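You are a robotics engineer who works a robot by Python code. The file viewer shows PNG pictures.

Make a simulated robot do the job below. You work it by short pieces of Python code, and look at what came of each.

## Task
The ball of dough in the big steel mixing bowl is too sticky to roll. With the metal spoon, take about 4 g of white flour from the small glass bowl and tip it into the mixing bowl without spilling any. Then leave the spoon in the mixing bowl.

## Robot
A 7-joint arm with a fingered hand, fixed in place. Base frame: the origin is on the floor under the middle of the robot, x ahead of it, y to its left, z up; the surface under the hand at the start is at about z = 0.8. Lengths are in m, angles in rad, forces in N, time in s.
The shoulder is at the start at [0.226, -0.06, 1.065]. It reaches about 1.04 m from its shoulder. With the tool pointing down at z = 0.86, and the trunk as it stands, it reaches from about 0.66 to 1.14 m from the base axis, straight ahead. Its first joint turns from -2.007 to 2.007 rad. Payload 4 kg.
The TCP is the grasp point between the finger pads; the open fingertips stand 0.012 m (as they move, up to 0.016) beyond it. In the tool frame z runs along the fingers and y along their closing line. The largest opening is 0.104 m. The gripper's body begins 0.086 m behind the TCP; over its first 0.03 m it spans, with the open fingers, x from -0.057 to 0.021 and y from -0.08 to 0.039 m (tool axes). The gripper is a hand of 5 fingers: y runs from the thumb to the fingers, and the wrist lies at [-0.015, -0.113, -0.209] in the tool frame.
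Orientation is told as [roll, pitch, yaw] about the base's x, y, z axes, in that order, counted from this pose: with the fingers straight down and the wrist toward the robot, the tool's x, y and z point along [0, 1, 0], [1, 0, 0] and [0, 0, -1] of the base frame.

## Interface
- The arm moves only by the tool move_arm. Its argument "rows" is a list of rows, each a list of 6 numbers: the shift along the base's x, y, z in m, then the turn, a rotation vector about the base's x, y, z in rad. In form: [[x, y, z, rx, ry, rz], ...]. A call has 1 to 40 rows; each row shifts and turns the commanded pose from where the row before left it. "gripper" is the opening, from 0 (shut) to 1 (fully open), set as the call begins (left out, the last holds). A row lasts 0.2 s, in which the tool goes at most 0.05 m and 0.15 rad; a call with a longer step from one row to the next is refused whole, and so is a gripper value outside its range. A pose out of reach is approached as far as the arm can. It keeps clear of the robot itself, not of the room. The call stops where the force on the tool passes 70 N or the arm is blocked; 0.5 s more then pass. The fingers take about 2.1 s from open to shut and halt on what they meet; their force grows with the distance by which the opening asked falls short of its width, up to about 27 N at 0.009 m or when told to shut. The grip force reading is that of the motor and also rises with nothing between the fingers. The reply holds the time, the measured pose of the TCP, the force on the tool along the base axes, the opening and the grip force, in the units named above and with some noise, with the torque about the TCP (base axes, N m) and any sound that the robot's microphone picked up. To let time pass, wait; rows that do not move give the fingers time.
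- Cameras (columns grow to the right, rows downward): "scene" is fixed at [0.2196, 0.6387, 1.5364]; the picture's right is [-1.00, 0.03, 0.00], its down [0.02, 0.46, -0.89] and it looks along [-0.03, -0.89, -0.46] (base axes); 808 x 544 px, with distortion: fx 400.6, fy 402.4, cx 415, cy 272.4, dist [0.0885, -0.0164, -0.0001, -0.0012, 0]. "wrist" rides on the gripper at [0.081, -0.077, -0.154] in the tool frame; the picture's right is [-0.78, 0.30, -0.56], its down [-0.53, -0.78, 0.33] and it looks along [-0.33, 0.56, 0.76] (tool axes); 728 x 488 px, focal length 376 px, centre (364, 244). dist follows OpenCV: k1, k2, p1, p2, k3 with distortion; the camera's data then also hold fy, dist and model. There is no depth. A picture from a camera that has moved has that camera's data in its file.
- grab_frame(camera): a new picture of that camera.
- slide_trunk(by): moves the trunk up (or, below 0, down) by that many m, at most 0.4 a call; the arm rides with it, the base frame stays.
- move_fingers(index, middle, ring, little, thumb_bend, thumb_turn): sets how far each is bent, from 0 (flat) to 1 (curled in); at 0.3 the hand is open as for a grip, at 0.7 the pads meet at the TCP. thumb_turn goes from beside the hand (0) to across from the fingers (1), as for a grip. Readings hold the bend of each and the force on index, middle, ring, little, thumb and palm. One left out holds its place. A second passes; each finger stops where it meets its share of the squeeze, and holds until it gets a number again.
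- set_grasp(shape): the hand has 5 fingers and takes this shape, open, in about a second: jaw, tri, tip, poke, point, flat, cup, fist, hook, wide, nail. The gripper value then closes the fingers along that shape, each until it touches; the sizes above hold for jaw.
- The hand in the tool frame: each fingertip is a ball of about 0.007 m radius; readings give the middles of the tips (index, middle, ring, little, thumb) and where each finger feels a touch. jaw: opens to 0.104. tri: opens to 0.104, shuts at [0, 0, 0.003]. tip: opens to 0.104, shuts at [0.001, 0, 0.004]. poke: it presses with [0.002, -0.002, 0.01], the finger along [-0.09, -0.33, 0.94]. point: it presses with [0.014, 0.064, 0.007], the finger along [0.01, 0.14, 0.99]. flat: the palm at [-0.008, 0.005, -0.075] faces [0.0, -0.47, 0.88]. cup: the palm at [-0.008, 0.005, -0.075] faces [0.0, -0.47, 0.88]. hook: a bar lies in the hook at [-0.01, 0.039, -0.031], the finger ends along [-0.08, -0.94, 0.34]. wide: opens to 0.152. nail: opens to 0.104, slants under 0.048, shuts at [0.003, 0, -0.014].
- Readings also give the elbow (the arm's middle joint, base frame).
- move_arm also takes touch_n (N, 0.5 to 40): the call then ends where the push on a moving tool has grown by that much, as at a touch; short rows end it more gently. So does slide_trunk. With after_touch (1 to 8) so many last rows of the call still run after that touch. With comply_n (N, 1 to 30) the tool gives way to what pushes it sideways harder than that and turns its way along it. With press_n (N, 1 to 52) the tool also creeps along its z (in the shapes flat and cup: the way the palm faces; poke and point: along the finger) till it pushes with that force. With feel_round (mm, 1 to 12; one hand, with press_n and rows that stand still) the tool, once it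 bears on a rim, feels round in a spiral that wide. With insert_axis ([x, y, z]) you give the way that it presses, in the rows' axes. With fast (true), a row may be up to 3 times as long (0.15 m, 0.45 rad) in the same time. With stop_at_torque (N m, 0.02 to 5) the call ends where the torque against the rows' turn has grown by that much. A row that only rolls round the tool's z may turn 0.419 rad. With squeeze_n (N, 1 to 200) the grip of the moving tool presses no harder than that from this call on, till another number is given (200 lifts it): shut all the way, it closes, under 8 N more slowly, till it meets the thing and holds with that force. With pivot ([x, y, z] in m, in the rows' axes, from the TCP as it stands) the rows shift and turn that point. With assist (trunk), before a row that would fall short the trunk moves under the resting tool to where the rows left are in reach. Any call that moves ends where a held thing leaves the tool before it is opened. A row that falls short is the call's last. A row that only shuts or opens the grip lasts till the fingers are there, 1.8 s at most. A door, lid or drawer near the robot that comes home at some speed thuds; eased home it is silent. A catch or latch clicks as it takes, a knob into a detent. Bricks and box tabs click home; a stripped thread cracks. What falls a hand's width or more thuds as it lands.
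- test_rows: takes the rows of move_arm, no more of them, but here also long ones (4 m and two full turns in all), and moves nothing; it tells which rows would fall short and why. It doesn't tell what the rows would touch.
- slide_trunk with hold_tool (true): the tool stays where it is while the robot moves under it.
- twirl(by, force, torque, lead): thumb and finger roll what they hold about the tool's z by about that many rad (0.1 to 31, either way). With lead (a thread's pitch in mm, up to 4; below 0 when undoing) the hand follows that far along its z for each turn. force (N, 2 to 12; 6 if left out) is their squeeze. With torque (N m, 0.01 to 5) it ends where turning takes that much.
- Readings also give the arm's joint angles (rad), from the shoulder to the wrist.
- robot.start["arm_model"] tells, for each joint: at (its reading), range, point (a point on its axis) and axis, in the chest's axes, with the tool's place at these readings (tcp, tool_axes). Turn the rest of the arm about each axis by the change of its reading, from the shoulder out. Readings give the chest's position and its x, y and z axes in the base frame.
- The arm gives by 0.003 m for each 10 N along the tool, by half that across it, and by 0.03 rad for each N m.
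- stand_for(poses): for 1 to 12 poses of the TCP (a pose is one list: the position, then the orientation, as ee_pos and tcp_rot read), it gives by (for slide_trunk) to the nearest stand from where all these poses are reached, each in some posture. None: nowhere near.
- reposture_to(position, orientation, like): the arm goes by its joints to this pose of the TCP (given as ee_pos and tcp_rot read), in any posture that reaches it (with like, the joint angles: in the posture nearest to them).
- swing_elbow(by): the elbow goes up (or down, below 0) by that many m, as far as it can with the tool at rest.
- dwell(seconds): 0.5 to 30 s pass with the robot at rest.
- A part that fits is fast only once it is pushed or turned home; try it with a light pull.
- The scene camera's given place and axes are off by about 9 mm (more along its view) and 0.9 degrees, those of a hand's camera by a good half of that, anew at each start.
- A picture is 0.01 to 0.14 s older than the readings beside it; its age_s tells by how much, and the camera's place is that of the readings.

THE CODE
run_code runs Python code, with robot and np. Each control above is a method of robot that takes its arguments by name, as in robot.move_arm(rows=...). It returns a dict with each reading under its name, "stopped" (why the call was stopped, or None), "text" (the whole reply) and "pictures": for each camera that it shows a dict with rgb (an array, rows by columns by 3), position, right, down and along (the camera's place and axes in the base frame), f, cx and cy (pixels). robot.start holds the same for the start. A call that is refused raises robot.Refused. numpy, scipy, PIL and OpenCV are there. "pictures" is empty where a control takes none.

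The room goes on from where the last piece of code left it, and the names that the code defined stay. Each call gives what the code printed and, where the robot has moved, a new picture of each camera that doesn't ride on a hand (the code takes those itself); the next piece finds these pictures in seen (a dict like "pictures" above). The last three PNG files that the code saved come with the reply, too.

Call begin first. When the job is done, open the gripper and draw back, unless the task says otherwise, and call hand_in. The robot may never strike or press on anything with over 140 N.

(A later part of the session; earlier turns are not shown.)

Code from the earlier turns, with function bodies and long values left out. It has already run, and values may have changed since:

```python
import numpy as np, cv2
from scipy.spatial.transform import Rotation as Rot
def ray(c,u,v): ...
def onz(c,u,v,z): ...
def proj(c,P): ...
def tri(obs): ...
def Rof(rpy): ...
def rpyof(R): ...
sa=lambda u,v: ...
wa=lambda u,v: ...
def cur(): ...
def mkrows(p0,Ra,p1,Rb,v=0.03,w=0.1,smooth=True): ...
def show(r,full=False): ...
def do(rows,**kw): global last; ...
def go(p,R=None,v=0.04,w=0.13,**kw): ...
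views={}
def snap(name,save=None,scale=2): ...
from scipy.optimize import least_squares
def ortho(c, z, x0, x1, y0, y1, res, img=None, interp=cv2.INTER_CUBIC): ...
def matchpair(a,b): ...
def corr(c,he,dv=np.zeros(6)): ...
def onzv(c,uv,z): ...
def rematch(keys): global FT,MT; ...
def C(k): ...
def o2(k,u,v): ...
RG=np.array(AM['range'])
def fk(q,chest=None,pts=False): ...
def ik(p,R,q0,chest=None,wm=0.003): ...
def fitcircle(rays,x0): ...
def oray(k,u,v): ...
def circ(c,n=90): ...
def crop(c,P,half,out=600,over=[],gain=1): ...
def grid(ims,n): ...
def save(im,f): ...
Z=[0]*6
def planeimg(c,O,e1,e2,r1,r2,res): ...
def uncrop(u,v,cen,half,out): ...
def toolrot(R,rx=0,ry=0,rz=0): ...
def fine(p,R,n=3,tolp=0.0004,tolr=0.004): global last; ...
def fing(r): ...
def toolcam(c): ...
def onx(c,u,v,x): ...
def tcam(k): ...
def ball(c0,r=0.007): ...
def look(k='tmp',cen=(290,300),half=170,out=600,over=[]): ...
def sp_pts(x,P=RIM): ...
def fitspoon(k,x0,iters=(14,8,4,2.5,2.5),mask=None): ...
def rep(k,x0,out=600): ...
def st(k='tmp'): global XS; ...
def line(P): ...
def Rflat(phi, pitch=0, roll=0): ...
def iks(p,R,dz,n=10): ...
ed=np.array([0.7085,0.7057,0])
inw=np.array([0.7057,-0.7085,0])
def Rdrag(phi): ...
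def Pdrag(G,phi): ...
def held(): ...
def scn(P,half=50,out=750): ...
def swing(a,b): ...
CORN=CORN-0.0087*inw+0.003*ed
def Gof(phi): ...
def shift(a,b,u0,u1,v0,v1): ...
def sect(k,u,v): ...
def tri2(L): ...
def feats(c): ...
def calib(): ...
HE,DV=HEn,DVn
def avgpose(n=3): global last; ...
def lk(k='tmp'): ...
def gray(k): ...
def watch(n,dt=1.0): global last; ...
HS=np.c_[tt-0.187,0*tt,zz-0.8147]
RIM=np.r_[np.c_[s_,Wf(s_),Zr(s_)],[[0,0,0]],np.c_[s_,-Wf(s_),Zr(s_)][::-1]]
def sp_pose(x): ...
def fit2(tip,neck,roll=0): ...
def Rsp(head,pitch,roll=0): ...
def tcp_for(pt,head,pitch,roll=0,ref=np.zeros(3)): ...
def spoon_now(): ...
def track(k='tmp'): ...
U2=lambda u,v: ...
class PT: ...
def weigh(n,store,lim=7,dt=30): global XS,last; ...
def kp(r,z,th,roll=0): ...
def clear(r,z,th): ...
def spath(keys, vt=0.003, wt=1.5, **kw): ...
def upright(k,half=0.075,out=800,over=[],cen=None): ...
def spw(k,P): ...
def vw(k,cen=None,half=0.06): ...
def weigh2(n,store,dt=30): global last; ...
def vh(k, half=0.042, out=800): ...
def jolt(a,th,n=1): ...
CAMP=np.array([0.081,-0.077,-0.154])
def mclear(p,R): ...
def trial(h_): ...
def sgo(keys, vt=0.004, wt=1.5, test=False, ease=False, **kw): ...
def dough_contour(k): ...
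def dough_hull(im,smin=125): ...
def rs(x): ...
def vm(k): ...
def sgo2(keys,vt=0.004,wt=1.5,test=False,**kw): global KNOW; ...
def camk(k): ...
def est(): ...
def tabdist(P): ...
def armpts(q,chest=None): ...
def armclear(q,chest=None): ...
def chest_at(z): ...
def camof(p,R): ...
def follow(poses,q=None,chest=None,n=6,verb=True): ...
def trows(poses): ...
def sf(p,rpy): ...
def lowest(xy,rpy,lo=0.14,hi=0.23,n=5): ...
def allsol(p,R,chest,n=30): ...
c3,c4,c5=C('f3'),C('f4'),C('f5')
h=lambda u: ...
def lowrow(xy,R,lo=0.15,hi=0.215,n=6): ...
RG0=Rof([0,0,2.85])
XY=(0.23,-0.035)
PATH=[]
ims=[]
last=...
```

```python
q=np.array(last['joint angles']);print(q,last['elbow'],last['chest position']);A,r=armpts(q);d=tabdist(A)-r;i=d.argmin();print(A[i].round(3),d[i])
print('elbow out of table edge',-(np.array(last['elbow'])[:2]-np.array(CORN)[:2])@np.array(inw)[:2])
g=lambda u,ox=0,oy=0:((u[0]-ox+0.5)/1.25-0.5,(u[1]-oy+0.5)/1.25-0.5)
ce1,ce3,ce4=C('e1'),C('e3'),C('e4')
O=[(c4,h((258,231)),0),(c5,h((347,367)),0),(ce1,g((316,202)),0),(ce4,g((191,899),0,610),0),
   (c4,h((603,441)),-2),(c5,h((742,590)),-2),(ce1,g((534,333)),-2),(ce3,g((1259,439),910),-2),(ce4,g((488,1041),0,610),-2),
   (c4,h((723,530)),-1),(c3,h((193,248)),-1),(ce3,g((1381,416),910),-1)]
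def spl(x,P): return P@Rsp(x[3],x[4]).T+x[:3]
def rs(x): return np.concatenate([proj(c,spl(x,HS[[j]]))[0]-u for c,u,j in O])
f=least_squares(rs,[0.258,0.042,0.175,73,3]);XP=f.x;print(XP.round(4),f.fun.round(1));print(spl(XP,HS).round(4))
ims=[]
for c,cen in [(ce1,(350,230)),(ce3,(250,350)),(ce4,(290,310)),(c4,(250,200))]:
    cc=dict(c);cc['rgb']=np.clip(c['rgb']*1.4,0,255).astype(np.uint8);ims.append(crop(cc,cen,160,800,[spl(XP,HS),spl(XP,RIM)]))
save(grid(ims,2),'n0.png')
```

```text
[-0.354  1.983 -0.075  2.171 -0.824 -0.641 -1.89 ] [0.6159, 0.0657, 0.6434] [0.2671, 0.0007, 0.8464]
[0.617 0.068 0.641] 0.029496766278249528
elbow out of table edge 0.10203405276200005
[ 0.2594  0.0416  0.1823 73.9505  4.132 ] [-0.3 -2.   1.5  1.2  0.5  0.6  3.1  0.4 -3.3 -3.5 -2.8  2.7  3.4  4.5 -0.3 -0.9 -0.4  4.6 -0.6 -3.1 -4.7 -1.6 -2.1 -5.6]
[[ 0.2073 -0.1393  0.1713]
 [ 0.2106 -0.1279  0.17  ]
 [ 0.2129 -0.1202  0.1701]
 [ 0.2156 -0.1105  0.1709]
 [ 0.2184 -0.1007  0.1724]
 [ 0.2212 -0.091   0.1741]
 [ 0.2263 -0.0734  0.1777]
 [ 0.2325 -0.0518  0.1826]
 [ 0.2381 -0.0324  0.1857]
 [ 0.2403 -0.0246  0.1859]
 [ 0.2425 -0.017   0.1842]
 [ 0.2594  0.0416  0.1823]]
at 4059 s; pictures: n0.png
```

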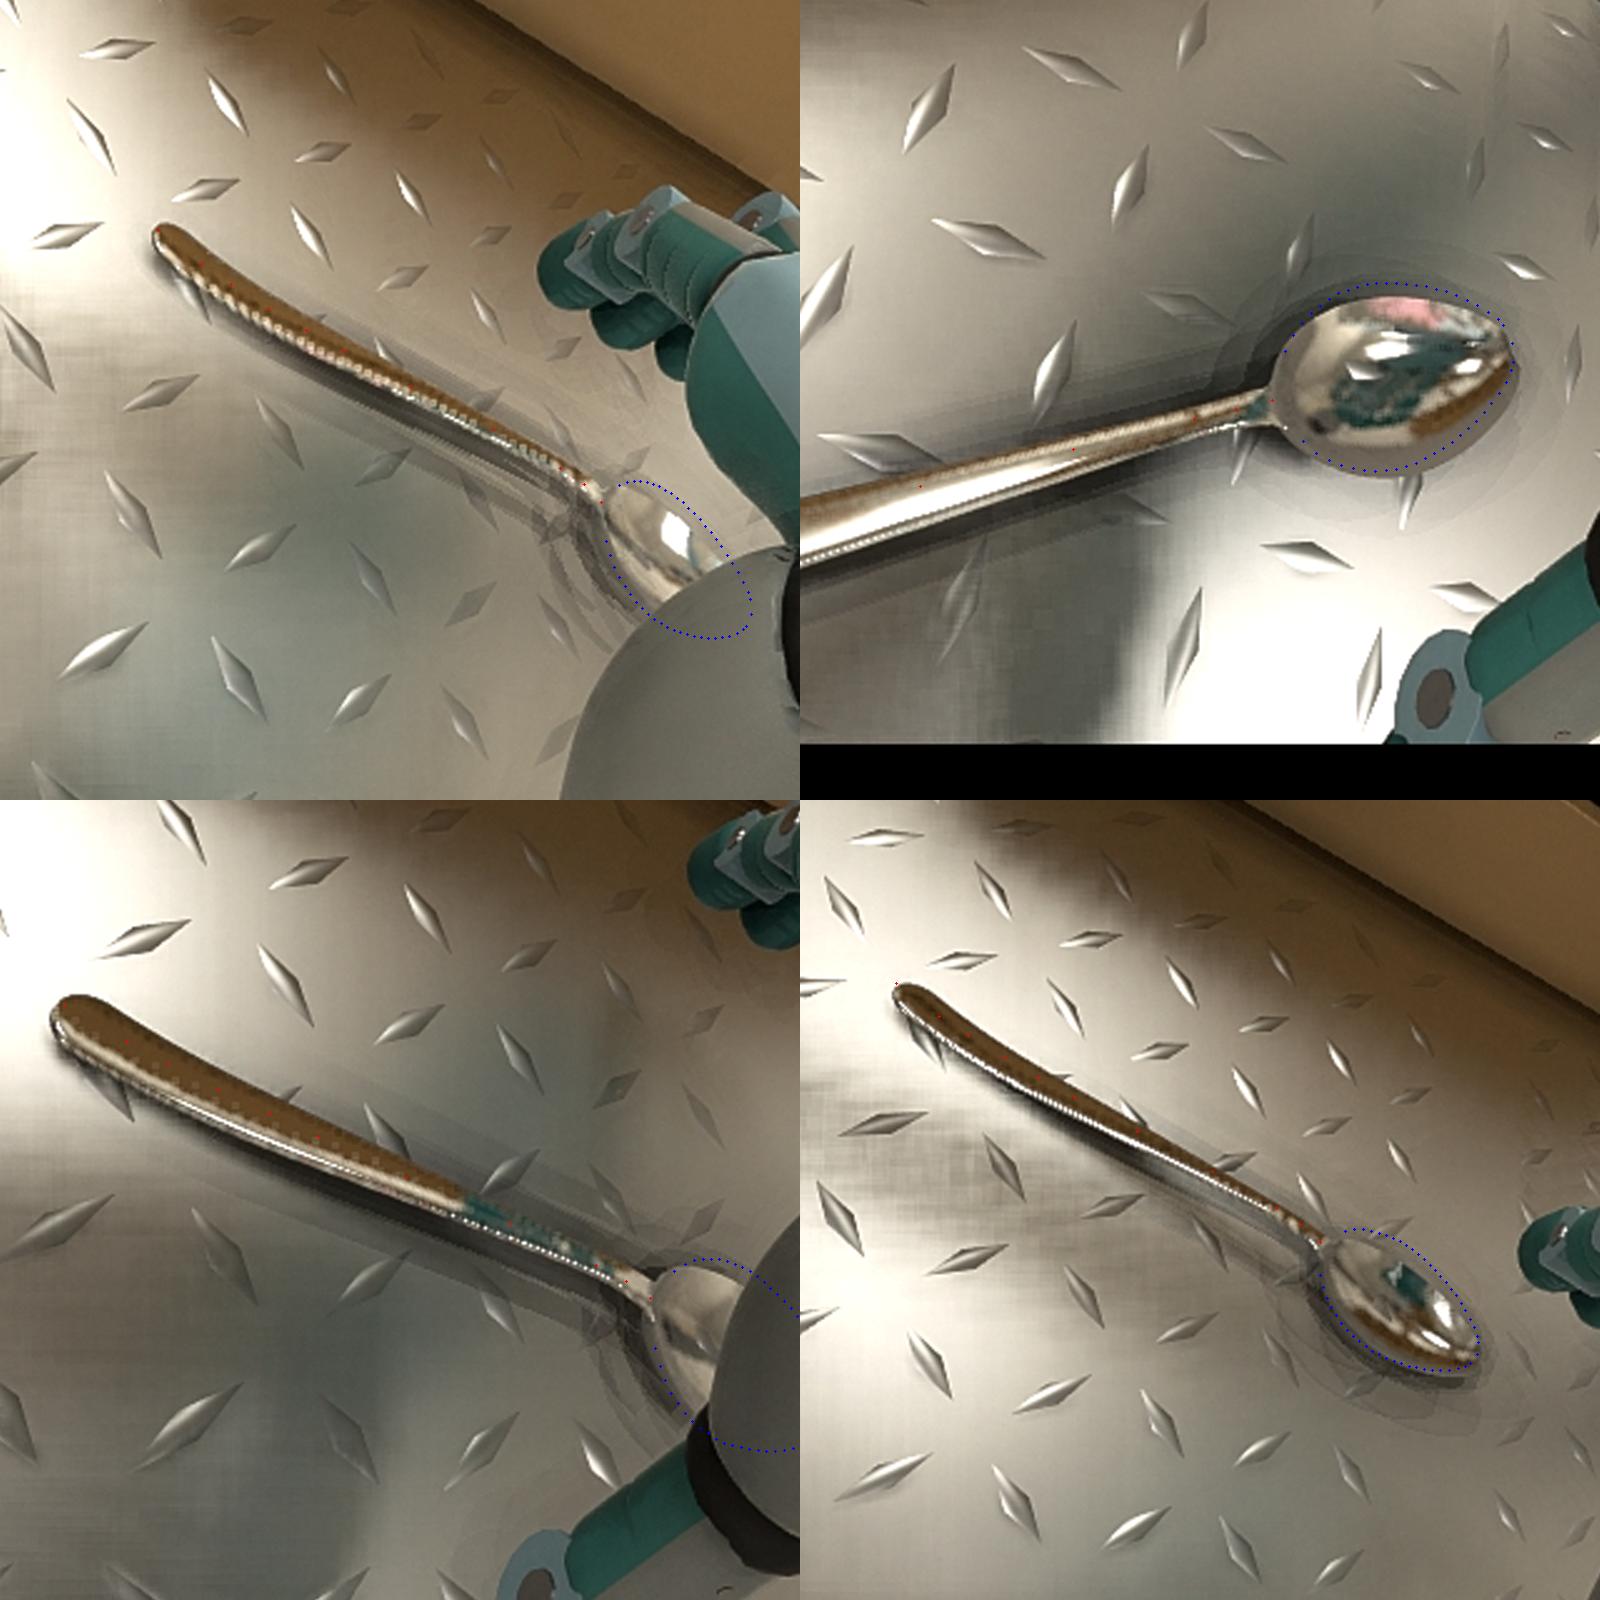

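```python
KS=['f4','f5','e1','e3','e4','f3'];ims=[]
for k in KS:
    im,uv=ortho(C(k),0.165,0.12,0.36,-0.19,0.13,0.0005)
    f_=im.astype(float);b=cv2.GaussianBlur(f_,(0,0),25);im=np.clip(128+(f_-b)/(b+8)*260,0,255).astype(np.uint8)
    for i in range(-3,5):
        for j in range(-2,9):
            if (i+j)%2==0 or 1: cv2.circle(im,(int((0.13-(-0.1295+0.0288*j))/0.0005),int((0.36-(0.243+0.029*i))/0.0005)),2,(255,0,0),-1)
    ims.append(im)
save(grid(ims,3),'n0.png')
```

```text
at 4059 s; pictures: n0.png
```

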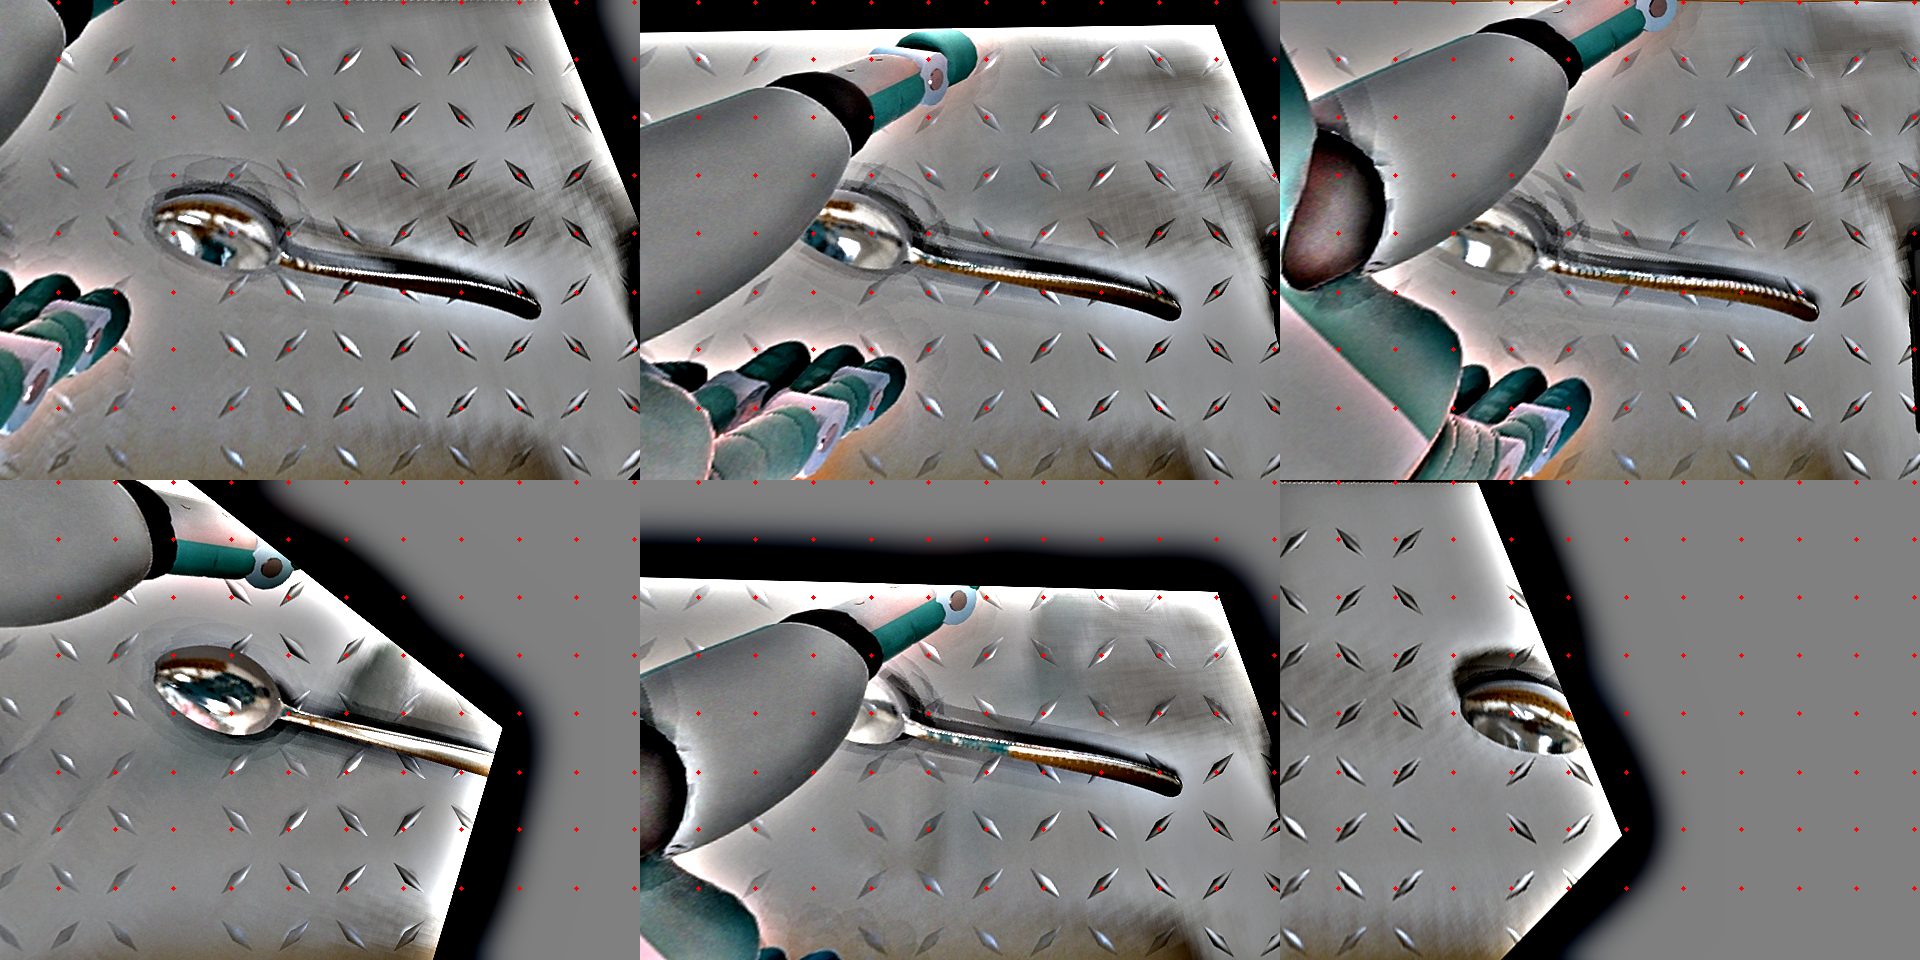

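```python
GOOD={'f4':[(i,j) for i in (3,2,1,-2,-3) for j in (-1,0,1,2,3,4)]+[(0,0),(0,-1),(0,1),(-1,-1),(3,5),(2,5),(-2,5),(-3,5)],
'f5':[(i,j) for i in (2,1,-2,-3) for j in (-1,0,1,2,3)]+[(0,0),(0,-1),(0,1),(-1,-1),(3,0),(3,1),(3,2),(-3,4)],
'e1':[(i,j) for i in (2,1,-2,-3) for j in (-1,0,1,2,3)]+[(0,0),(0,-1),(0,1),(-1,-1),(3,0),(3,1),(3,-1)],
'e4':[(i,j) for i in (1,-2,-3) for j in (-1,0,1,2,3)]+[(0,0),(0,-1),(0,1),(-1,-1),(-2,4),(-2,5)],
'e3':[(i,j) for i in (-2,-3) for j in (2,3,4,5,7,8)]+[(-1,5),(-1,7),(-1,8),(0,8),(1,4),(1,3),(1,8),(0,7)]}
OB=[]
for k,L in GOOD.items():
    c=C(k);im,uv=ortho(c,0.165,0.12,0.36,-0.19,0.13,0.0005);G=im.astype(np.float32).mean(2);M=cv2.medianBlur(G.astype(np.uint8),31).astype(np.float32);D=np.abs(G-M)/(M+8)
    for i,j in L:
        u=(0.13-(-0.1295+0.0288*j))/0.0005+(5 if k=='e3' else 2);v=(0.36-(0.243+0.029*i))/0.0005-(8 if k=='e3' else 0)
        for it in range(3):
            a,b=int(round(u)),int(round(v));W=D[b-19:b+20,a-19:a+20];W=np.clip(W,0,0.5*W.max());W=np.where(W>0.45*W.max(),W,0)
            yy,xx=np.mgrid[-19:20,-19:20];u=a+(W*xx).sum()/W.sum();v=b+(W*yy).sum()/W.sum()
        OB.append((k,i,j,proj(c,np.array([[0.36-v*0.0005,0.13-u*0.0005,0.165]]))[0]))
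KK=list(GOOD)
def camv(k,d): return corr(views[k],HE,d)
def lat(x,i,j): return np.array([x[0]+x[3]*i,x[1]+x[4]*j-(x[5] if j>=7 else 0),x[2]])
def rs(x):
    cs={k:camv(k,x[6+6*n:12+6*n]) for n,k in enumerate(KK)}
    r=[(proj(cs[k],lat(x,i,j)[None])[0]-u)/0.7 for k,i,j,u in OB]
    return np.r_[np.concatenate(r),x[6:]/np.tile([0.001]*3+[0.004]*3,len(KK))]
f=least_squares(rs,np.r_[0.243,-0.1295,0.165,0.029,0.0288,0.005,np.zeros(30)],loss='soft_l1',x_scale=0.001)
cov=np.linalg.inv(f.jac.T@f.jac);print(f.x[:6].round(4),np.sqrt(np.diag(cov))[:3].round(4),np.median(np.abs(f.fun)));print(f.x[6:].reshape(-1,6).round(4))
for n,k in enumerate(KK): DV[k]=f.x[6+6*n:12+6*n]
ZP=f.x[2]
c4,c5,ce1,ce3,ce4=[C(k) for k in ['f4','f5','e1','e3','e4']]
O=[(c4,h((258,231)),0),(c5,h((347,367)),0),(ce1,g((316,202)),0),(ce4,g((191,899),0,610),0),
   (c4,h((603,441)),-2),(c5,h((742,590)),-2),(ce1,g((534,333)),-2),(ce3,g((1259,439),910),-2),(ce4,g((488,1041),0,610),-2),
   (c4,h((723,530)),-1),(ce3,g((1381,416),910),-1)]
for j in (0,-2,-1): P,r=tri([(c,*u) for c,u,jj in O if jj==j]);print(j,P.round(4),r.round(4))
def rs(x): return np.concatenate([proj(c,spl(x,HS[[j]]))[0]-u for c,u,j in O])
f=least_squares(rs,[0.258,0.042,0.175,73,3]);XP=f.x;print(XP.round(4),f.fun.round(1));print(spl(XP,HS).round(4))
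```

```text
[ 0.2461 -0.1294  0.1679  0.0282  0.0281 -0.0014] [0.0008 0.0007 0.0022] 0.9281827148315358
[[-0.0006 -0.001  -0.0002  0.003  -0.0022  0.0009]
 [ 0.0001 -0.0002 -0.0001  0.0025 -0.0064 -0.0023]
 [ 0.0007 -0.      0.0012  0.0002 -0.0074 -0.0013]
 [ 0.0001  0.0003 -0.0017  0.003  -0.0018 -0.0011]
 [-0.0002  0.0008  0.0004  0.0017  0.0005  0.002 ]]
0 [ 0.2082 -0.1394  0.17  ] [0.0002 0.0002 0.0002 0.0002]
-2 [ 0.2412 -0.0143  0.181 ] [0.0015 0.0013 0.0021 0.0017 0.0012]
-1 [0.2621 0.0416 0.1834] [0.0003 0.0003]
[ 0.2601  0.0414  0.1842 73.7773  2.9797] [ 0.6 -0.1  1.1  0.1 -0.  -0.1  1.4 -0.2 -2.5 -3.  -2.6  0.5  3.1  2.  -1.7  2.2  0.4  4.   1.  -2.7 -1.5 -2.9]
[[ 0.2076 -0.1391  0.1693]
 [ 0.2109 -0.1276  0.1683]
 [ 0.2131 -0.1199  0.1686]
 [ 0.216  -0.1103  0.1696]
 [ 0.2188 -0.1006  0.1712]
 [ 0.2216 -0.0909  0.1732]
 [ 0.2267 -0.0733  0.1772]
 [ 0.2329 -0.0519  0.1825]
 [ 0.2386 -0.0325  0.186 ]
 [ 0.2408 -0.0248  0.1864]
 [ 0.243  -0.0172  0.1849]
 [ 0.2601  0.0414  0.1842]]
at 4059 s; pictures: none, as the robot has not moved
```

```python
def st(): 
    q=np.array(last['joint angles']);print('   q',q,'elbow',last['elbow'],'table',round(armclear(q),3))
last=robot.swing_elbow(by=-0.006);show(last);st()
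if last['elbow'][1]>0.07:
    last=robot.swing_elbow(by=-0.018);show(last);st()
```

```text
t 4059.2 pos [0.2332, -0.0413, 0.199] rot [-0.005, -0.002, 2.84] F [0.4, 0.3, 0.0] T [0.02, -0.01, -0.01] w 0.1517 g 0.0 stop None
   q [-0.354  1.983 -0.075  2.173 -0.824 -0.641 -1.888] elbow [0.6159, 0.0657, 0.6434] table 0.029
at 4059 s; pictures: scene
```

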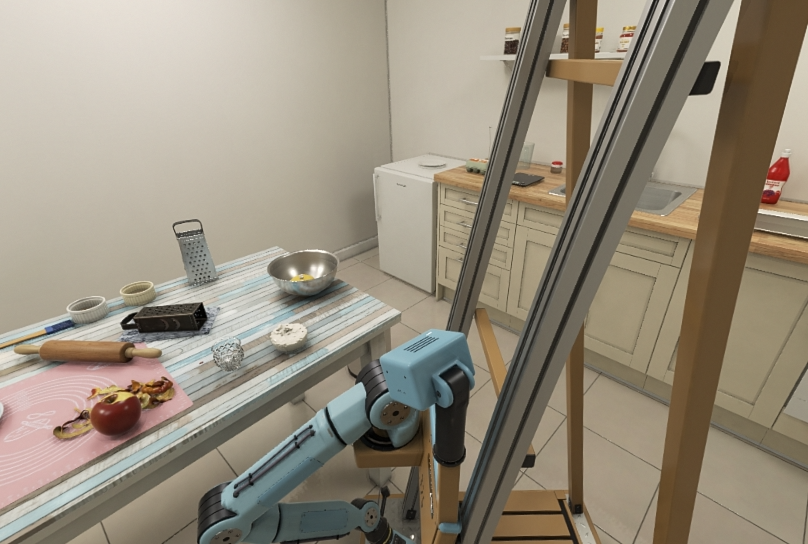

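```python
print(last['text'][-300:])
p,R=cur();q=np.array(last['joint angles'])
def ikq1(p,R,q0,q1,chest=None):
    def f(q):
        a,B=fk(q,chest);return np.r_[(a-p)*10,Rot.from_matrix(B@R.T).as_rotvec()*2,q[0]-q1]
    s_=least_squares(f,q0,bounds=(RG[:,0],RG[:,1]));return s_.x,np.linalg.norm(s_.fun)
for q1 in (0.0,-0.35,-0.6,-0.8,-1.0,-1.2):
    qq,e=ikq1(p,R,q,q1);print(qq.round(2),round(e,3),fk(qq,None,True)[2][3].round(3),round(armclear(qq),3))
last=robot.swing_elbow(by=-0.015);show(last);st()
```

```text
0.0769, -0.0381], [0.0, -0.0823, -0.0162]]
joint angles: [-0.354, 1.983, -0.075, 2.173, -0.824, -0.641, -1.888]
elbow: [0.6159, 0.0657, 0.6434]
trunk travel left (down, up): [-0.383, 0.527]
chest position: [0.2671, 0.0007, 0.8464]
chest axes: [[1.0, 0.0, -0.001], [0.0, 1.0, 0.0], [0.001, 0.0, 1.0]]
[-0.    1.97 -0.01  2.17 -0.49 -0.42 -2.45] 0.0 [ 0.641 -0.059  0.645] -0.06
[-0.35  1.99 -0.08  2.17 -0.83 -0.64 -1.89] 0.0 [0.617 0.066 0.639] 0.029
[-0.6   2.01 -0.13  2.17 -0.9  -0.84 -1.65] 0.0 [0.572 0.144 0.631] 0.116
[-0.8   2.04 -0.16  2.17 -0.91 -1.   -1.5 ] 0.0 [0.523 0.196 0.621] 0.185
[-1.    2.07 -0.18  2.17 -0.9  -1.15 -1.36] 0.0 [0.464 0.235 0.61 ] 0.19
[-1.2   2.1  -0.2   2.17 -0.86 -1.31 -1.22] 0.0 [0.399 0.261 0.599] 0.19
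t 4059.7 pos [0.2332, -0.0413, 0.199] rot [-0.005, -0.002, 2.84] F [-0.1, 0.4, 0.8] T [-0.01, -0.03, 0.03] w 0.1517 g 0.1 stop None
   q [-0.354  1.983 -0.075  2.173 -0.824 -0.641 -1.888] elbow [0.6159, 0.0657, 0.6434] table 0.029
at 4060 s; pictures: scene
```

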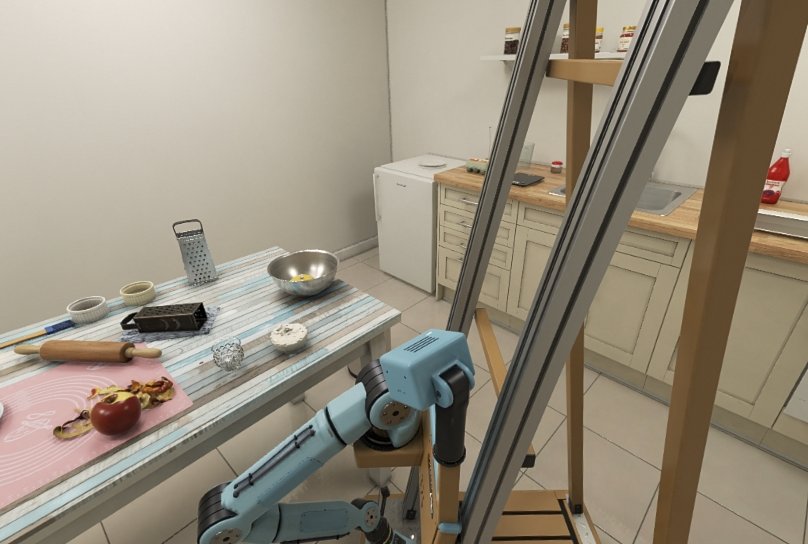

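```python
RGR=Rof([0,0,2.871]);PG=np.array([0.2335,-0.046,0.180])
qT,e=ikq1(PG+[0.005,0,0.05],RGR,ikq1(p,R,q,-0.95)[0],-0.95);print(qT.round(3),e)
for t in np.linspace(0,1,7):
    qq=q+(qT-q)*t;a,B=fk(qq);print(a.round(3),np.round(rpyof(B),2),round(armclear(qq),3))
last=robot.reposture_to(position=[float(x) for x in PG+[0.005,0,0.05]],orientation=[0,0,2.871],like=[float(x) for x in qT]);show(last);st()
snap('e5',save='w.png')
```

```text
[-0.95   2.01  -0.201  2.258 -0.916 -1.127 -1.437] 3.0448225111837725e-10
[ 0.233 -0.039  0.2  ] [-0.   -0.    2.84] 0.029
[ 0.233 -0.042  0.203] [-0.    0.01  2.85] 0.063
[ 0.234 -0.044  0.207] [-0.    0.02  2.85] 0.098
[ 0.235 -0.046  0.212] [-0.    0.02  2.86] 0.133
[ 0.237 -0.046  0.217] [-0.    0.02  2.86] 0.169
[ 0.238 -0.047  0.223] [-0.    0.01  2.87] 0.189
[ 0.239 -0.046  0.23 ] [0.   0.   2.87] 0.19
Traceback (most recent call last):
  File "code145", line 5, in <module>
    last=robot.reposture_to(position=[float(x) for x in PG+[0.005,0,0.05]],orientation=[0,0,2.871],like=[float(x) for x in qT]);show(last);st()
Refused: it found no way there; nothing moved
at 4060 s; pictures: scene
```

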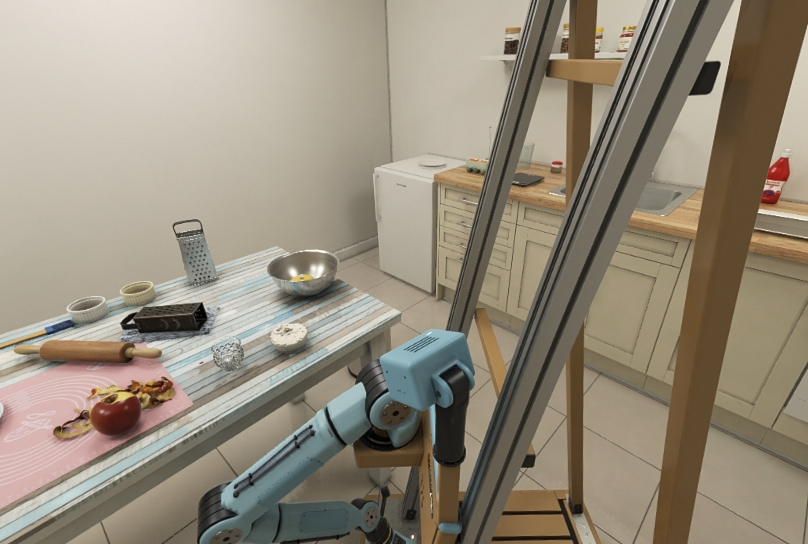

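```python
for p1 in ([0.245,0.01,0.205],[0.28,0.07,0.22],[0.32,0.09,0.25]):
    go(p1,RGR,v=0.012,w=0.05);st()
    if last['stopped'] or armclear(np.array(last['joint angles']))<0.02: break
p,R=cur();q=np.array(last['joint angles'])
qT,e=ikq1(p,RGR,q,-1.25);print(qT.round(3),e)
for t in np.linspace(0,1,5):
    qq=q+(qT-q)*t;a,B=fk(qq);print(a.round(3),np.round(rpyof(B),2),round(armclear(qq),3),fk(qq,None,True)[2][3].round(3))
try:
    last=robot.reposture_to(position=[float(x) for x in p+[0,0,0.01]],orientation=[0,0,2.871],like=[float(x) for x in qT]);show(last);st()
except robot.Refused as e: print(e)
```

```text
t 4061.5 pos [0.2454, 0.0111, 0.206] rot [0.007, 0.0, 2.874] F [0.1, 0.1, -0.3] T [0.03, 0.0, 0.0] w 0.1517 g 0.0 stop None
   q [-0.445  1.906  0.03   2.175 -0.763 -0.553 -1.847] elbow [0.6156, 0.1079, 0.672] table 0.058
t 4063.7 pos [0.2806, 0.0698, 0.22] rot [-0.004, 0.006, 2.873] F [-0.4, 1.2, 0.0] T [-0.02, -0.01, 0.02] w 0.1517 g 0.1 stop None
   q [-0.456  1.787  0.126  2.161 -0.77  -0.422 -1.766] elbow [0.6254, 0.1236, 0.7187] table 0.06
t 4065.5 pos [0.3188, 0.0898, 0.251] rot [-0.001, -0.004, 2.876] F [0.5, -0.3, 0.1] T [-0.02, 0.0, 0.03] w 0.1517 g 0.0 stop None
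   q [-0.361  1.67   0.18   2.182 -0.846 -0.272 -1.71 ] elbow [0.6529, 0.0925, 0.7669] table 0.021
[-1.25   1.737 -0.317  2.186 -1.107 -1.157 -0.887] 6.288419062815359e-11
[0.32  0.091 0.251] [-0.   -0.    2.87] 0.021 [0.655 0.096 0.766]
[0.316 0.079 0.237] [0.01 0.05 2.86] 0.105 [0.613 0.173 0.758]
[0.318 0.074 0.232] [-0.    0.07  2.86] 0.188 [0.556 0.239 0.751]
[0.32  0.078 0.237] [-0.01  0.05  2.86] 0.19 [0.487 0.291 0.745]
[0.319 0.09  0.251] [0.   0.   2.87] 0.19 [0.408 0.328 0.739]
t 4068.6 pos [0.3179, 0.0896, 0.2603] rot [0.001, 0.001, 2.873] F [-0.7, -0.1, -0.3] T [0.03, 0.01, 0.03] w 0.1517 g 0.0 stop None
   q [-1.278  1.721 -0.333  2.217 -1.101 -1.183 -0.881] elbow [0.398, 0.3332, 0.7469] table 0.19
at 4069 s; pictures: scene
```

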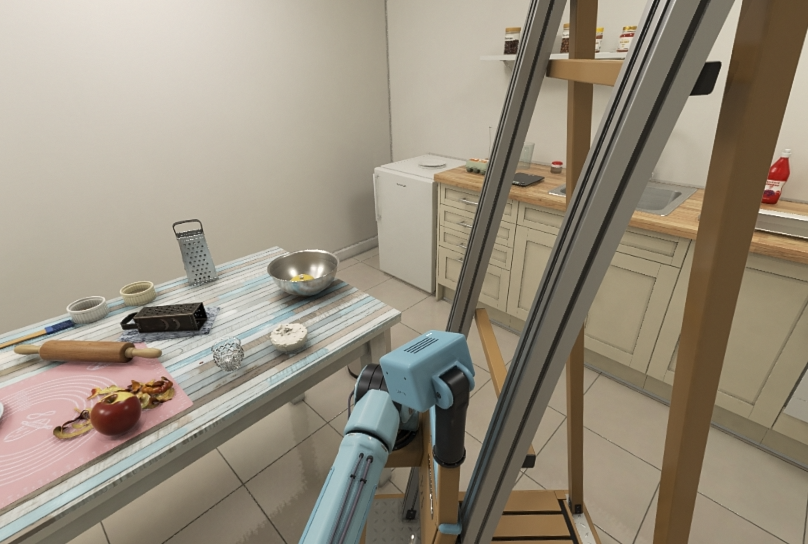

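```python
trows([(PG+[0,0,0.03],RGR),(PG,RGR)])
go(PG+[0,0,0.028],RGR,v=0.03,w=0.05);st()
go(PG+[0,0,0.008],RGR,v=0.008,w=0.05,touch_n=3);st()
pa,Ra=avgpose(3);print(pa.round(4),np.round(rpyof(Ra),3))
def lk2(k,cen=(330,300),half=130,out=900,over=None):
    snap(k);c=dict(C(k));c['rgb']=np.clip(c['rgb']*1.5,0,255).astype(np.uint8);p,R=cur()
    ims.append(crop(c,cen,half,out,[spl(XP,HS),np.array(last['fingertips'])@R.T+p] if over is None else over))
ims=[];lk2('e6',(300,290),190,1200);save(ims[0],'n0.png')
```

```text
every row is in reach
t 4072.5 pos [0.2338, -0.0458, 0.2094] rot [0.001, -0.001, 2.873] F [0.3, 0.4, 0.3] T [-0.03, -0.03, -0.02] w 0.1517 g 0.0 stop None
   q [-0.414  1.972 -0.094  2.201 -0.834 -0.681 -1.869] elbow [0.608, 0.088, 0.6452] table 0.049
t 4074.4 pos [0.2331, -0.0457, 0.1881] rot [0.001, -0.001, 2.873] F [0.3, -0.5, 0.1] T [-0.06, -0.01, 0.0] w 0.1517 g 0.1 stop None
   q [-0.278  1.995 -0.063  2.138 -0.782 -0.559 -1.997] elbow [0.6183, 0.0393, 0.6358] table 0.008
[ 0.2326 -0.0456  0.1878] [ 0.001 -0.001  2.871]
at 4076 s; pictures: scene, n0.png
```

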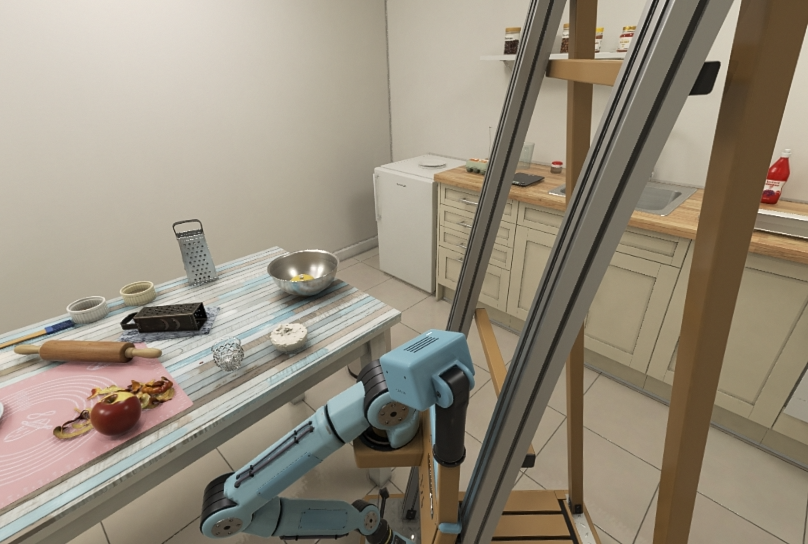

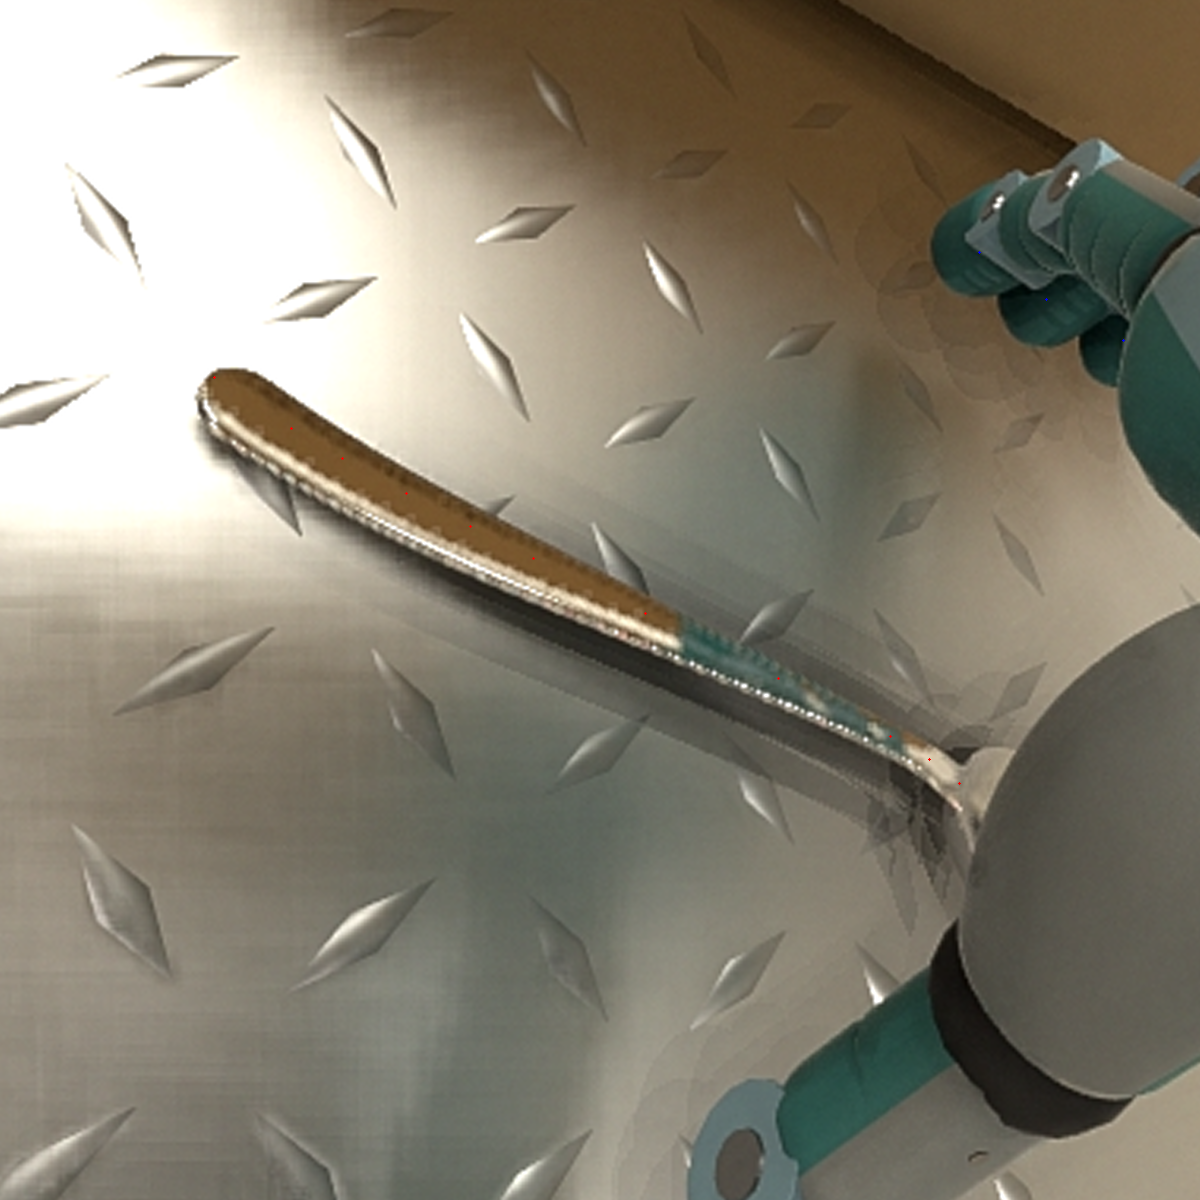

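```python
s=robot.grab_frame(camera='scene')['pictures']['scene']
I3=np.r_[np.array(inw)[:2],0];E3=np.r_[np.array(ed)[:2],0];C3=np.r_[np.array(CORN)[:2],0]
L=lambda a,z:np.array([C3+a*I3+b*E3+[0,0,z] for b in np.arange(0,1.2,0.02)])
im=crop(s,(230,440),150,1200,[L(0,0.8),L(0,0.765),L(0.02,0.70),L(0.02,0.66)]);save(im,'n0.png')
cc=C('f1');save(crop(cc,(600,200),200,1200,[L(0,0.8),L(0,0.765),L(0.02,0.70),L(0.02,0.66)]),'n1.png')
```

```text
at 4076 s; pictures: n0.png, n1.png
```

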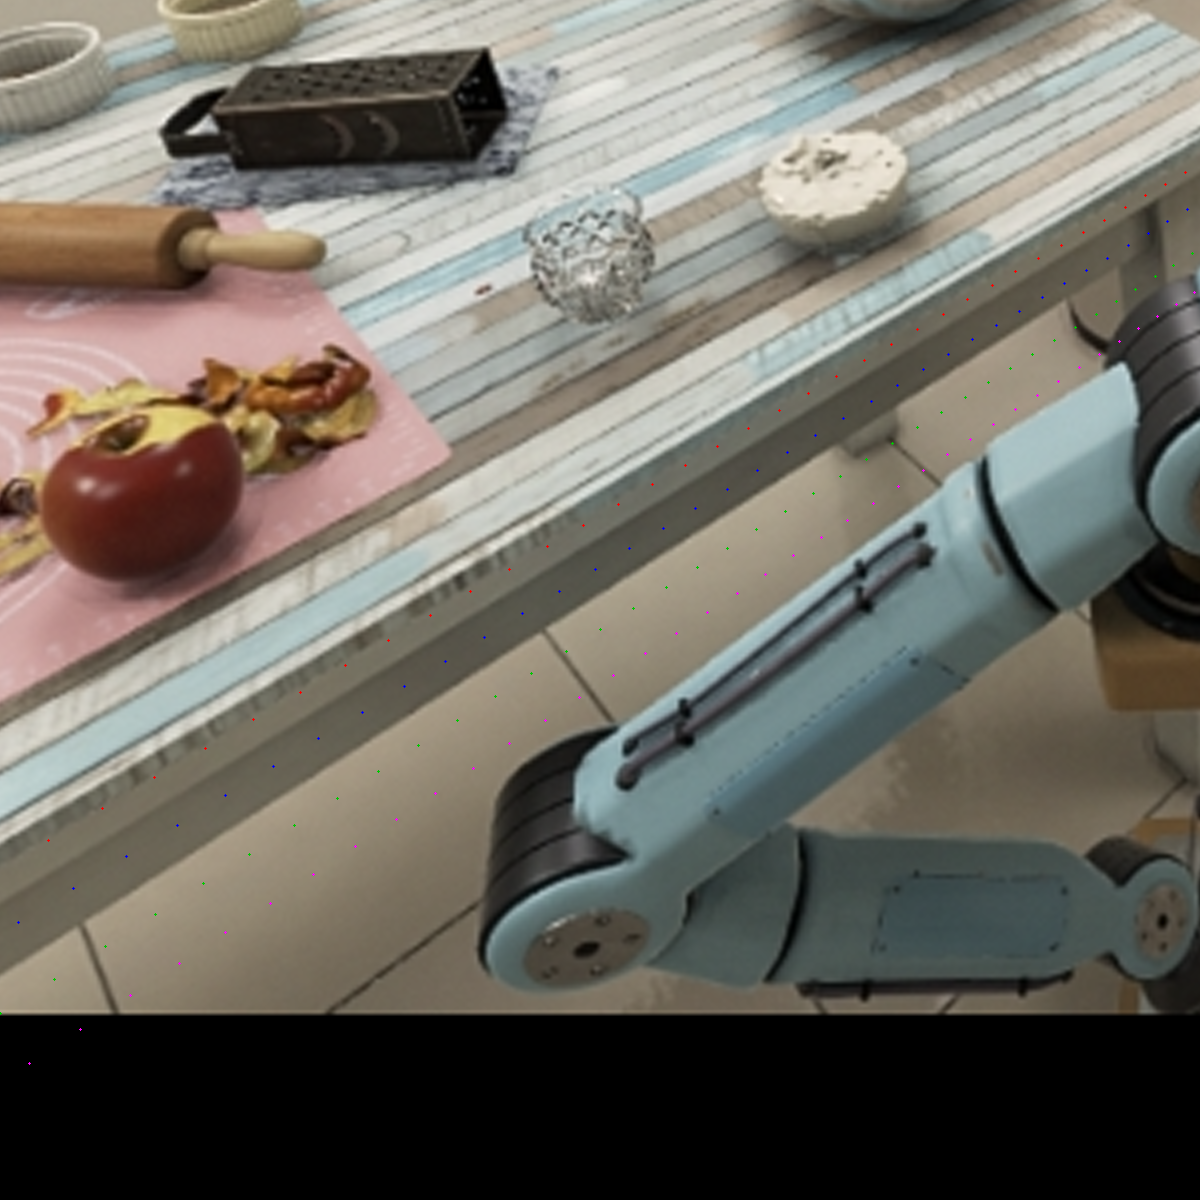

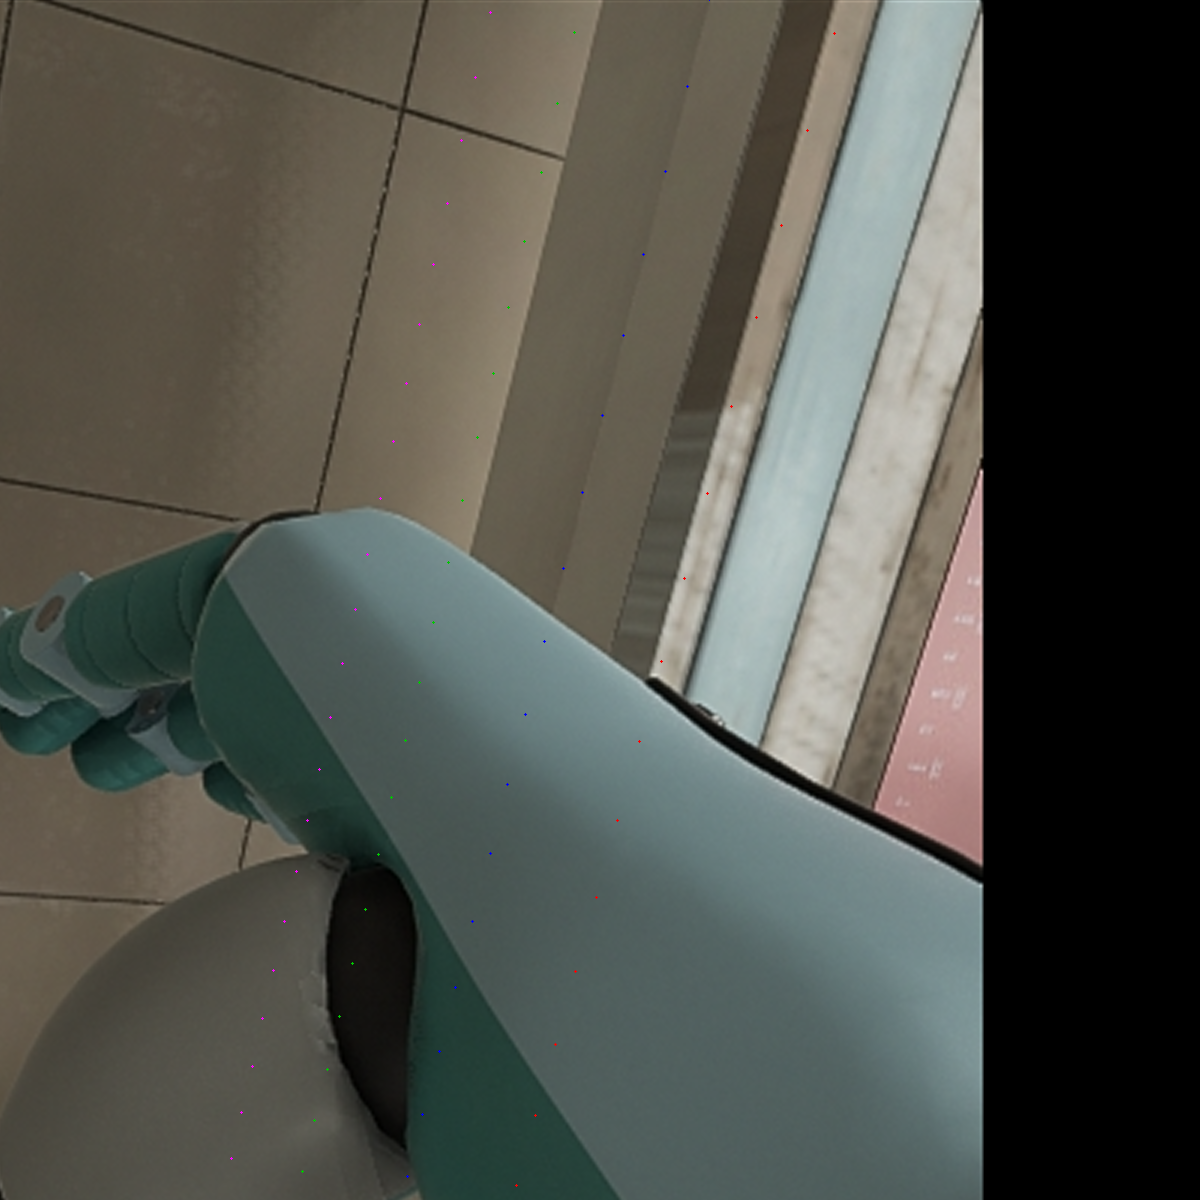

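```python
def tabdist(P):
    P=np.atleast_2d(P);a=(P[:,:2]-C3[:2])@I3[:2];b=(P[:,:2]-C3[:2])@E3[:2];z=P[:,2]
    d1=np.linalg.norm(np.c_[np.maximum(-a,0),np.maximum(-b,0),np.maximum(np.maximum(0.71-z,z-0.80),0)],axis=1)
    d2=np.linalg.norm(np.c_[np.maximum(np.abs(a-0.06)-0.04,0),np.maximum(np.abs(b-0.06)-0.04,0),np.maximum(z-0.8,0)],axis=1)
    d3=np.linalg.norm(np.c_[np.maximum(0.04-a,0),np.maximum(-b,0),np.maximum(np.maximum(0.8-z,z-0.91),0)],axis=1)
    return np.minimum(np.minimum(d1,d2),d3)
def armpts(q,chest=None):
    p,R,P=fk(q,chest,True);L=[P[1],P[3],P[5],p+R@np.array([-0.015,-0.02,-0.09]),p]
    A=np.concatenate([np.linspace(a,b,8) for a,b in zip(L,L[1:])]+[[p+R@CAMP]])
    r=np.r_[[0.065]*7,0.07,[0.06]*8,[0.055]*8,np.linspace(0.07,0.04,8),0.035]
    return A,r
q=np.array(last['joint angles']);st()
for zc in (0.846,0.80,0.76):
    print('chest',zc)
    for p1 in (PG,PG+[0,0,0.03],[0.27,0.05,0.21],[0.33,0.16,0.215],[0.38,0.26,0.23]):
        o=[]
        qq=q
        for q1 in (0.2,0.0,-0.2,-0.4,-0.6,-0.8):
            qq,e=ikq1(np.array(p1),RGR,q,q1,chest_at(zc));o.append(round(armclear(qq,chest_at(zc)),3))
        print('  ',np.round(p1,3),np.array(o),'q4',qq[3].round(2))
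```

```text
q [-0.279  1.997 -0.063  2.138 -0.78  -0.56  -1.997] elbow [0.6183, 0.0393, 0.6358] table 0.04
chest 0.846
   [ 0.234 -0.046  0.18 ] [-0.02  -0.006  0.026  0.075  0.138  0.193] q4 2.12
   [ 0.234 -0.046  0.21 ] [-0.033 -0.022  0.008  0.062  0.129  0.193] q4 2.21
   [0.27 0.05 0.21] [-0.039 -0.031 -0.016  0.044  0.117  0.193] q4 2.15
   [0.33  0.16  0.215] [-0.016 -0.036 -0.006  0.045  0.119  0.197] q4 2.0
   [0.38 0.26 0.23] [ 0.03  -0.008 -0.014  0.049  0.123  0.197] q4 1.82
chest 0.8
   [ 0.234 -0.046  0.18 ] [-0.008  0.012  0.04   0.084  0.143  0.187] q4 2.26
   [ 0.234 -0.046  0.21 ] [-0.021 -0.002  0.025  0.07   0.133  0.187] q4 2.34
   [0.27 0.05 0.21] [-0.021 -0.02  -0.012  0.039  0.111  0.187] q4 2.29
   [0.33  0.16  0.215] [-0.048 -0.04  -0.019  0.037  0.113  0.187] q4 2.13
   [0.38 0.26 0.23] [ 0.043 -0.002 -0.025  0.042  0.117  0.187] q4 1.94
chest 0.76
   [ 0.234 -0.046  0.18 ] [0.014 0.027 0.056 0.096 0.147 0.182] q4 2.37
   [ 0.234 -0.046  0.21 ] [0.001 0.015 0.042 0.081 0.141 0.182] q4 2.46
   [0.27 0.05 0.21] [-0.004 -0.001 -0.001  0.038  0.108  0.182] q4 2.4
   [0.33  0.16  0.215] [-0.035 -0.04  -0.027  0.031  0.108  0.182] q4 2.23
   [0.38 0.26 0.23] [ 0.06   0.011 -0.03   0.036  0.113  0.182] q4 2.04
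at 4076 s; pictures: none, as the robot has not moved
```

```python
d=PG-pa;do([list(np.r_[d/2,0,0,0])]*2);show(last);st()
pa,Ra=avgpose(3);print(pa.round(4),np.round(rpyof(Ra),3))
last=robot.dwell(seconds=2);print('F0',last['mean force'])
ims=[]
for g_ in (0.78,0.68,0.55,0.3,0.14):
    do([Z]*5,gripper=g_,squeeze_n=5);F=np.array(last['fingertips']);print(g_,last['stopped'],last['ee_pos'],last.get('mean force'),last['finger forces'],F[[0,1,2,4],1:].tolist())
    if last['stopped'] or last['mean force'][2]>2.5: break
st();lk2('e7',(330,300),130,1100);save(ims[0],'n0.png')
```

```text
t 4076.9 pos [0.2342, -0.0477, 0.178] rot [0.001, -0.001, 2.873] F [-0.1, -0.8, -0.6] T [-0.01, 0.01, 0.0] w 0.1517 g 0.1 stop None
   q [-0.223  2.004 -0.056  2.114 -0.757 -0.513 -2.054] elbow [0.6234, 0.0207, 0.634] table 0.03
[ 0.2342 -0.0477  0.178 ] [ 0.001 -0.001  2.872]
F0 [-0.26, -0.13, 0.01]
0.78 None [0.2342, -0.0478, 0.178] [-0.19, -0.06, -0.22] [0.1, 0.0, 0.0, 0.1, 0.0, 0.1] [[0.0648, -0.0012], [0.0667, 0.0005], [0.0663, -0.0043], [-0.0669, -0.0026]]
0.68 None [0.2337, -0.0464, 0.1808] [-0.06, 0.16, 1.65] [0.1, 0.1, 0.1, 0.1, 0.1, 0.1] [[0.0568, 0.0022], [0.0584, 0.0039], [0.0601, -0.0007], [-0.0591, 0.0019]]
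0.55 None [0.2332, -0.0463, 0.1809] [-0.97, 0.05, 3.33] [0.0, 0.0, 0.0, 0.0, 0.1, 0.0] [[0.0494, 0.0031], [0.0512, 0.0035], [0.0507, 0.0004], [-0.0499, 0.0029]]
   q [-0.218  2.002 -0.054  2.115 -0.766 -0.506 -2.053] elbow [0.6274, 0.0191, 0.6342] table 0.028
at 4087 s; pictures: scene, n0.png
```

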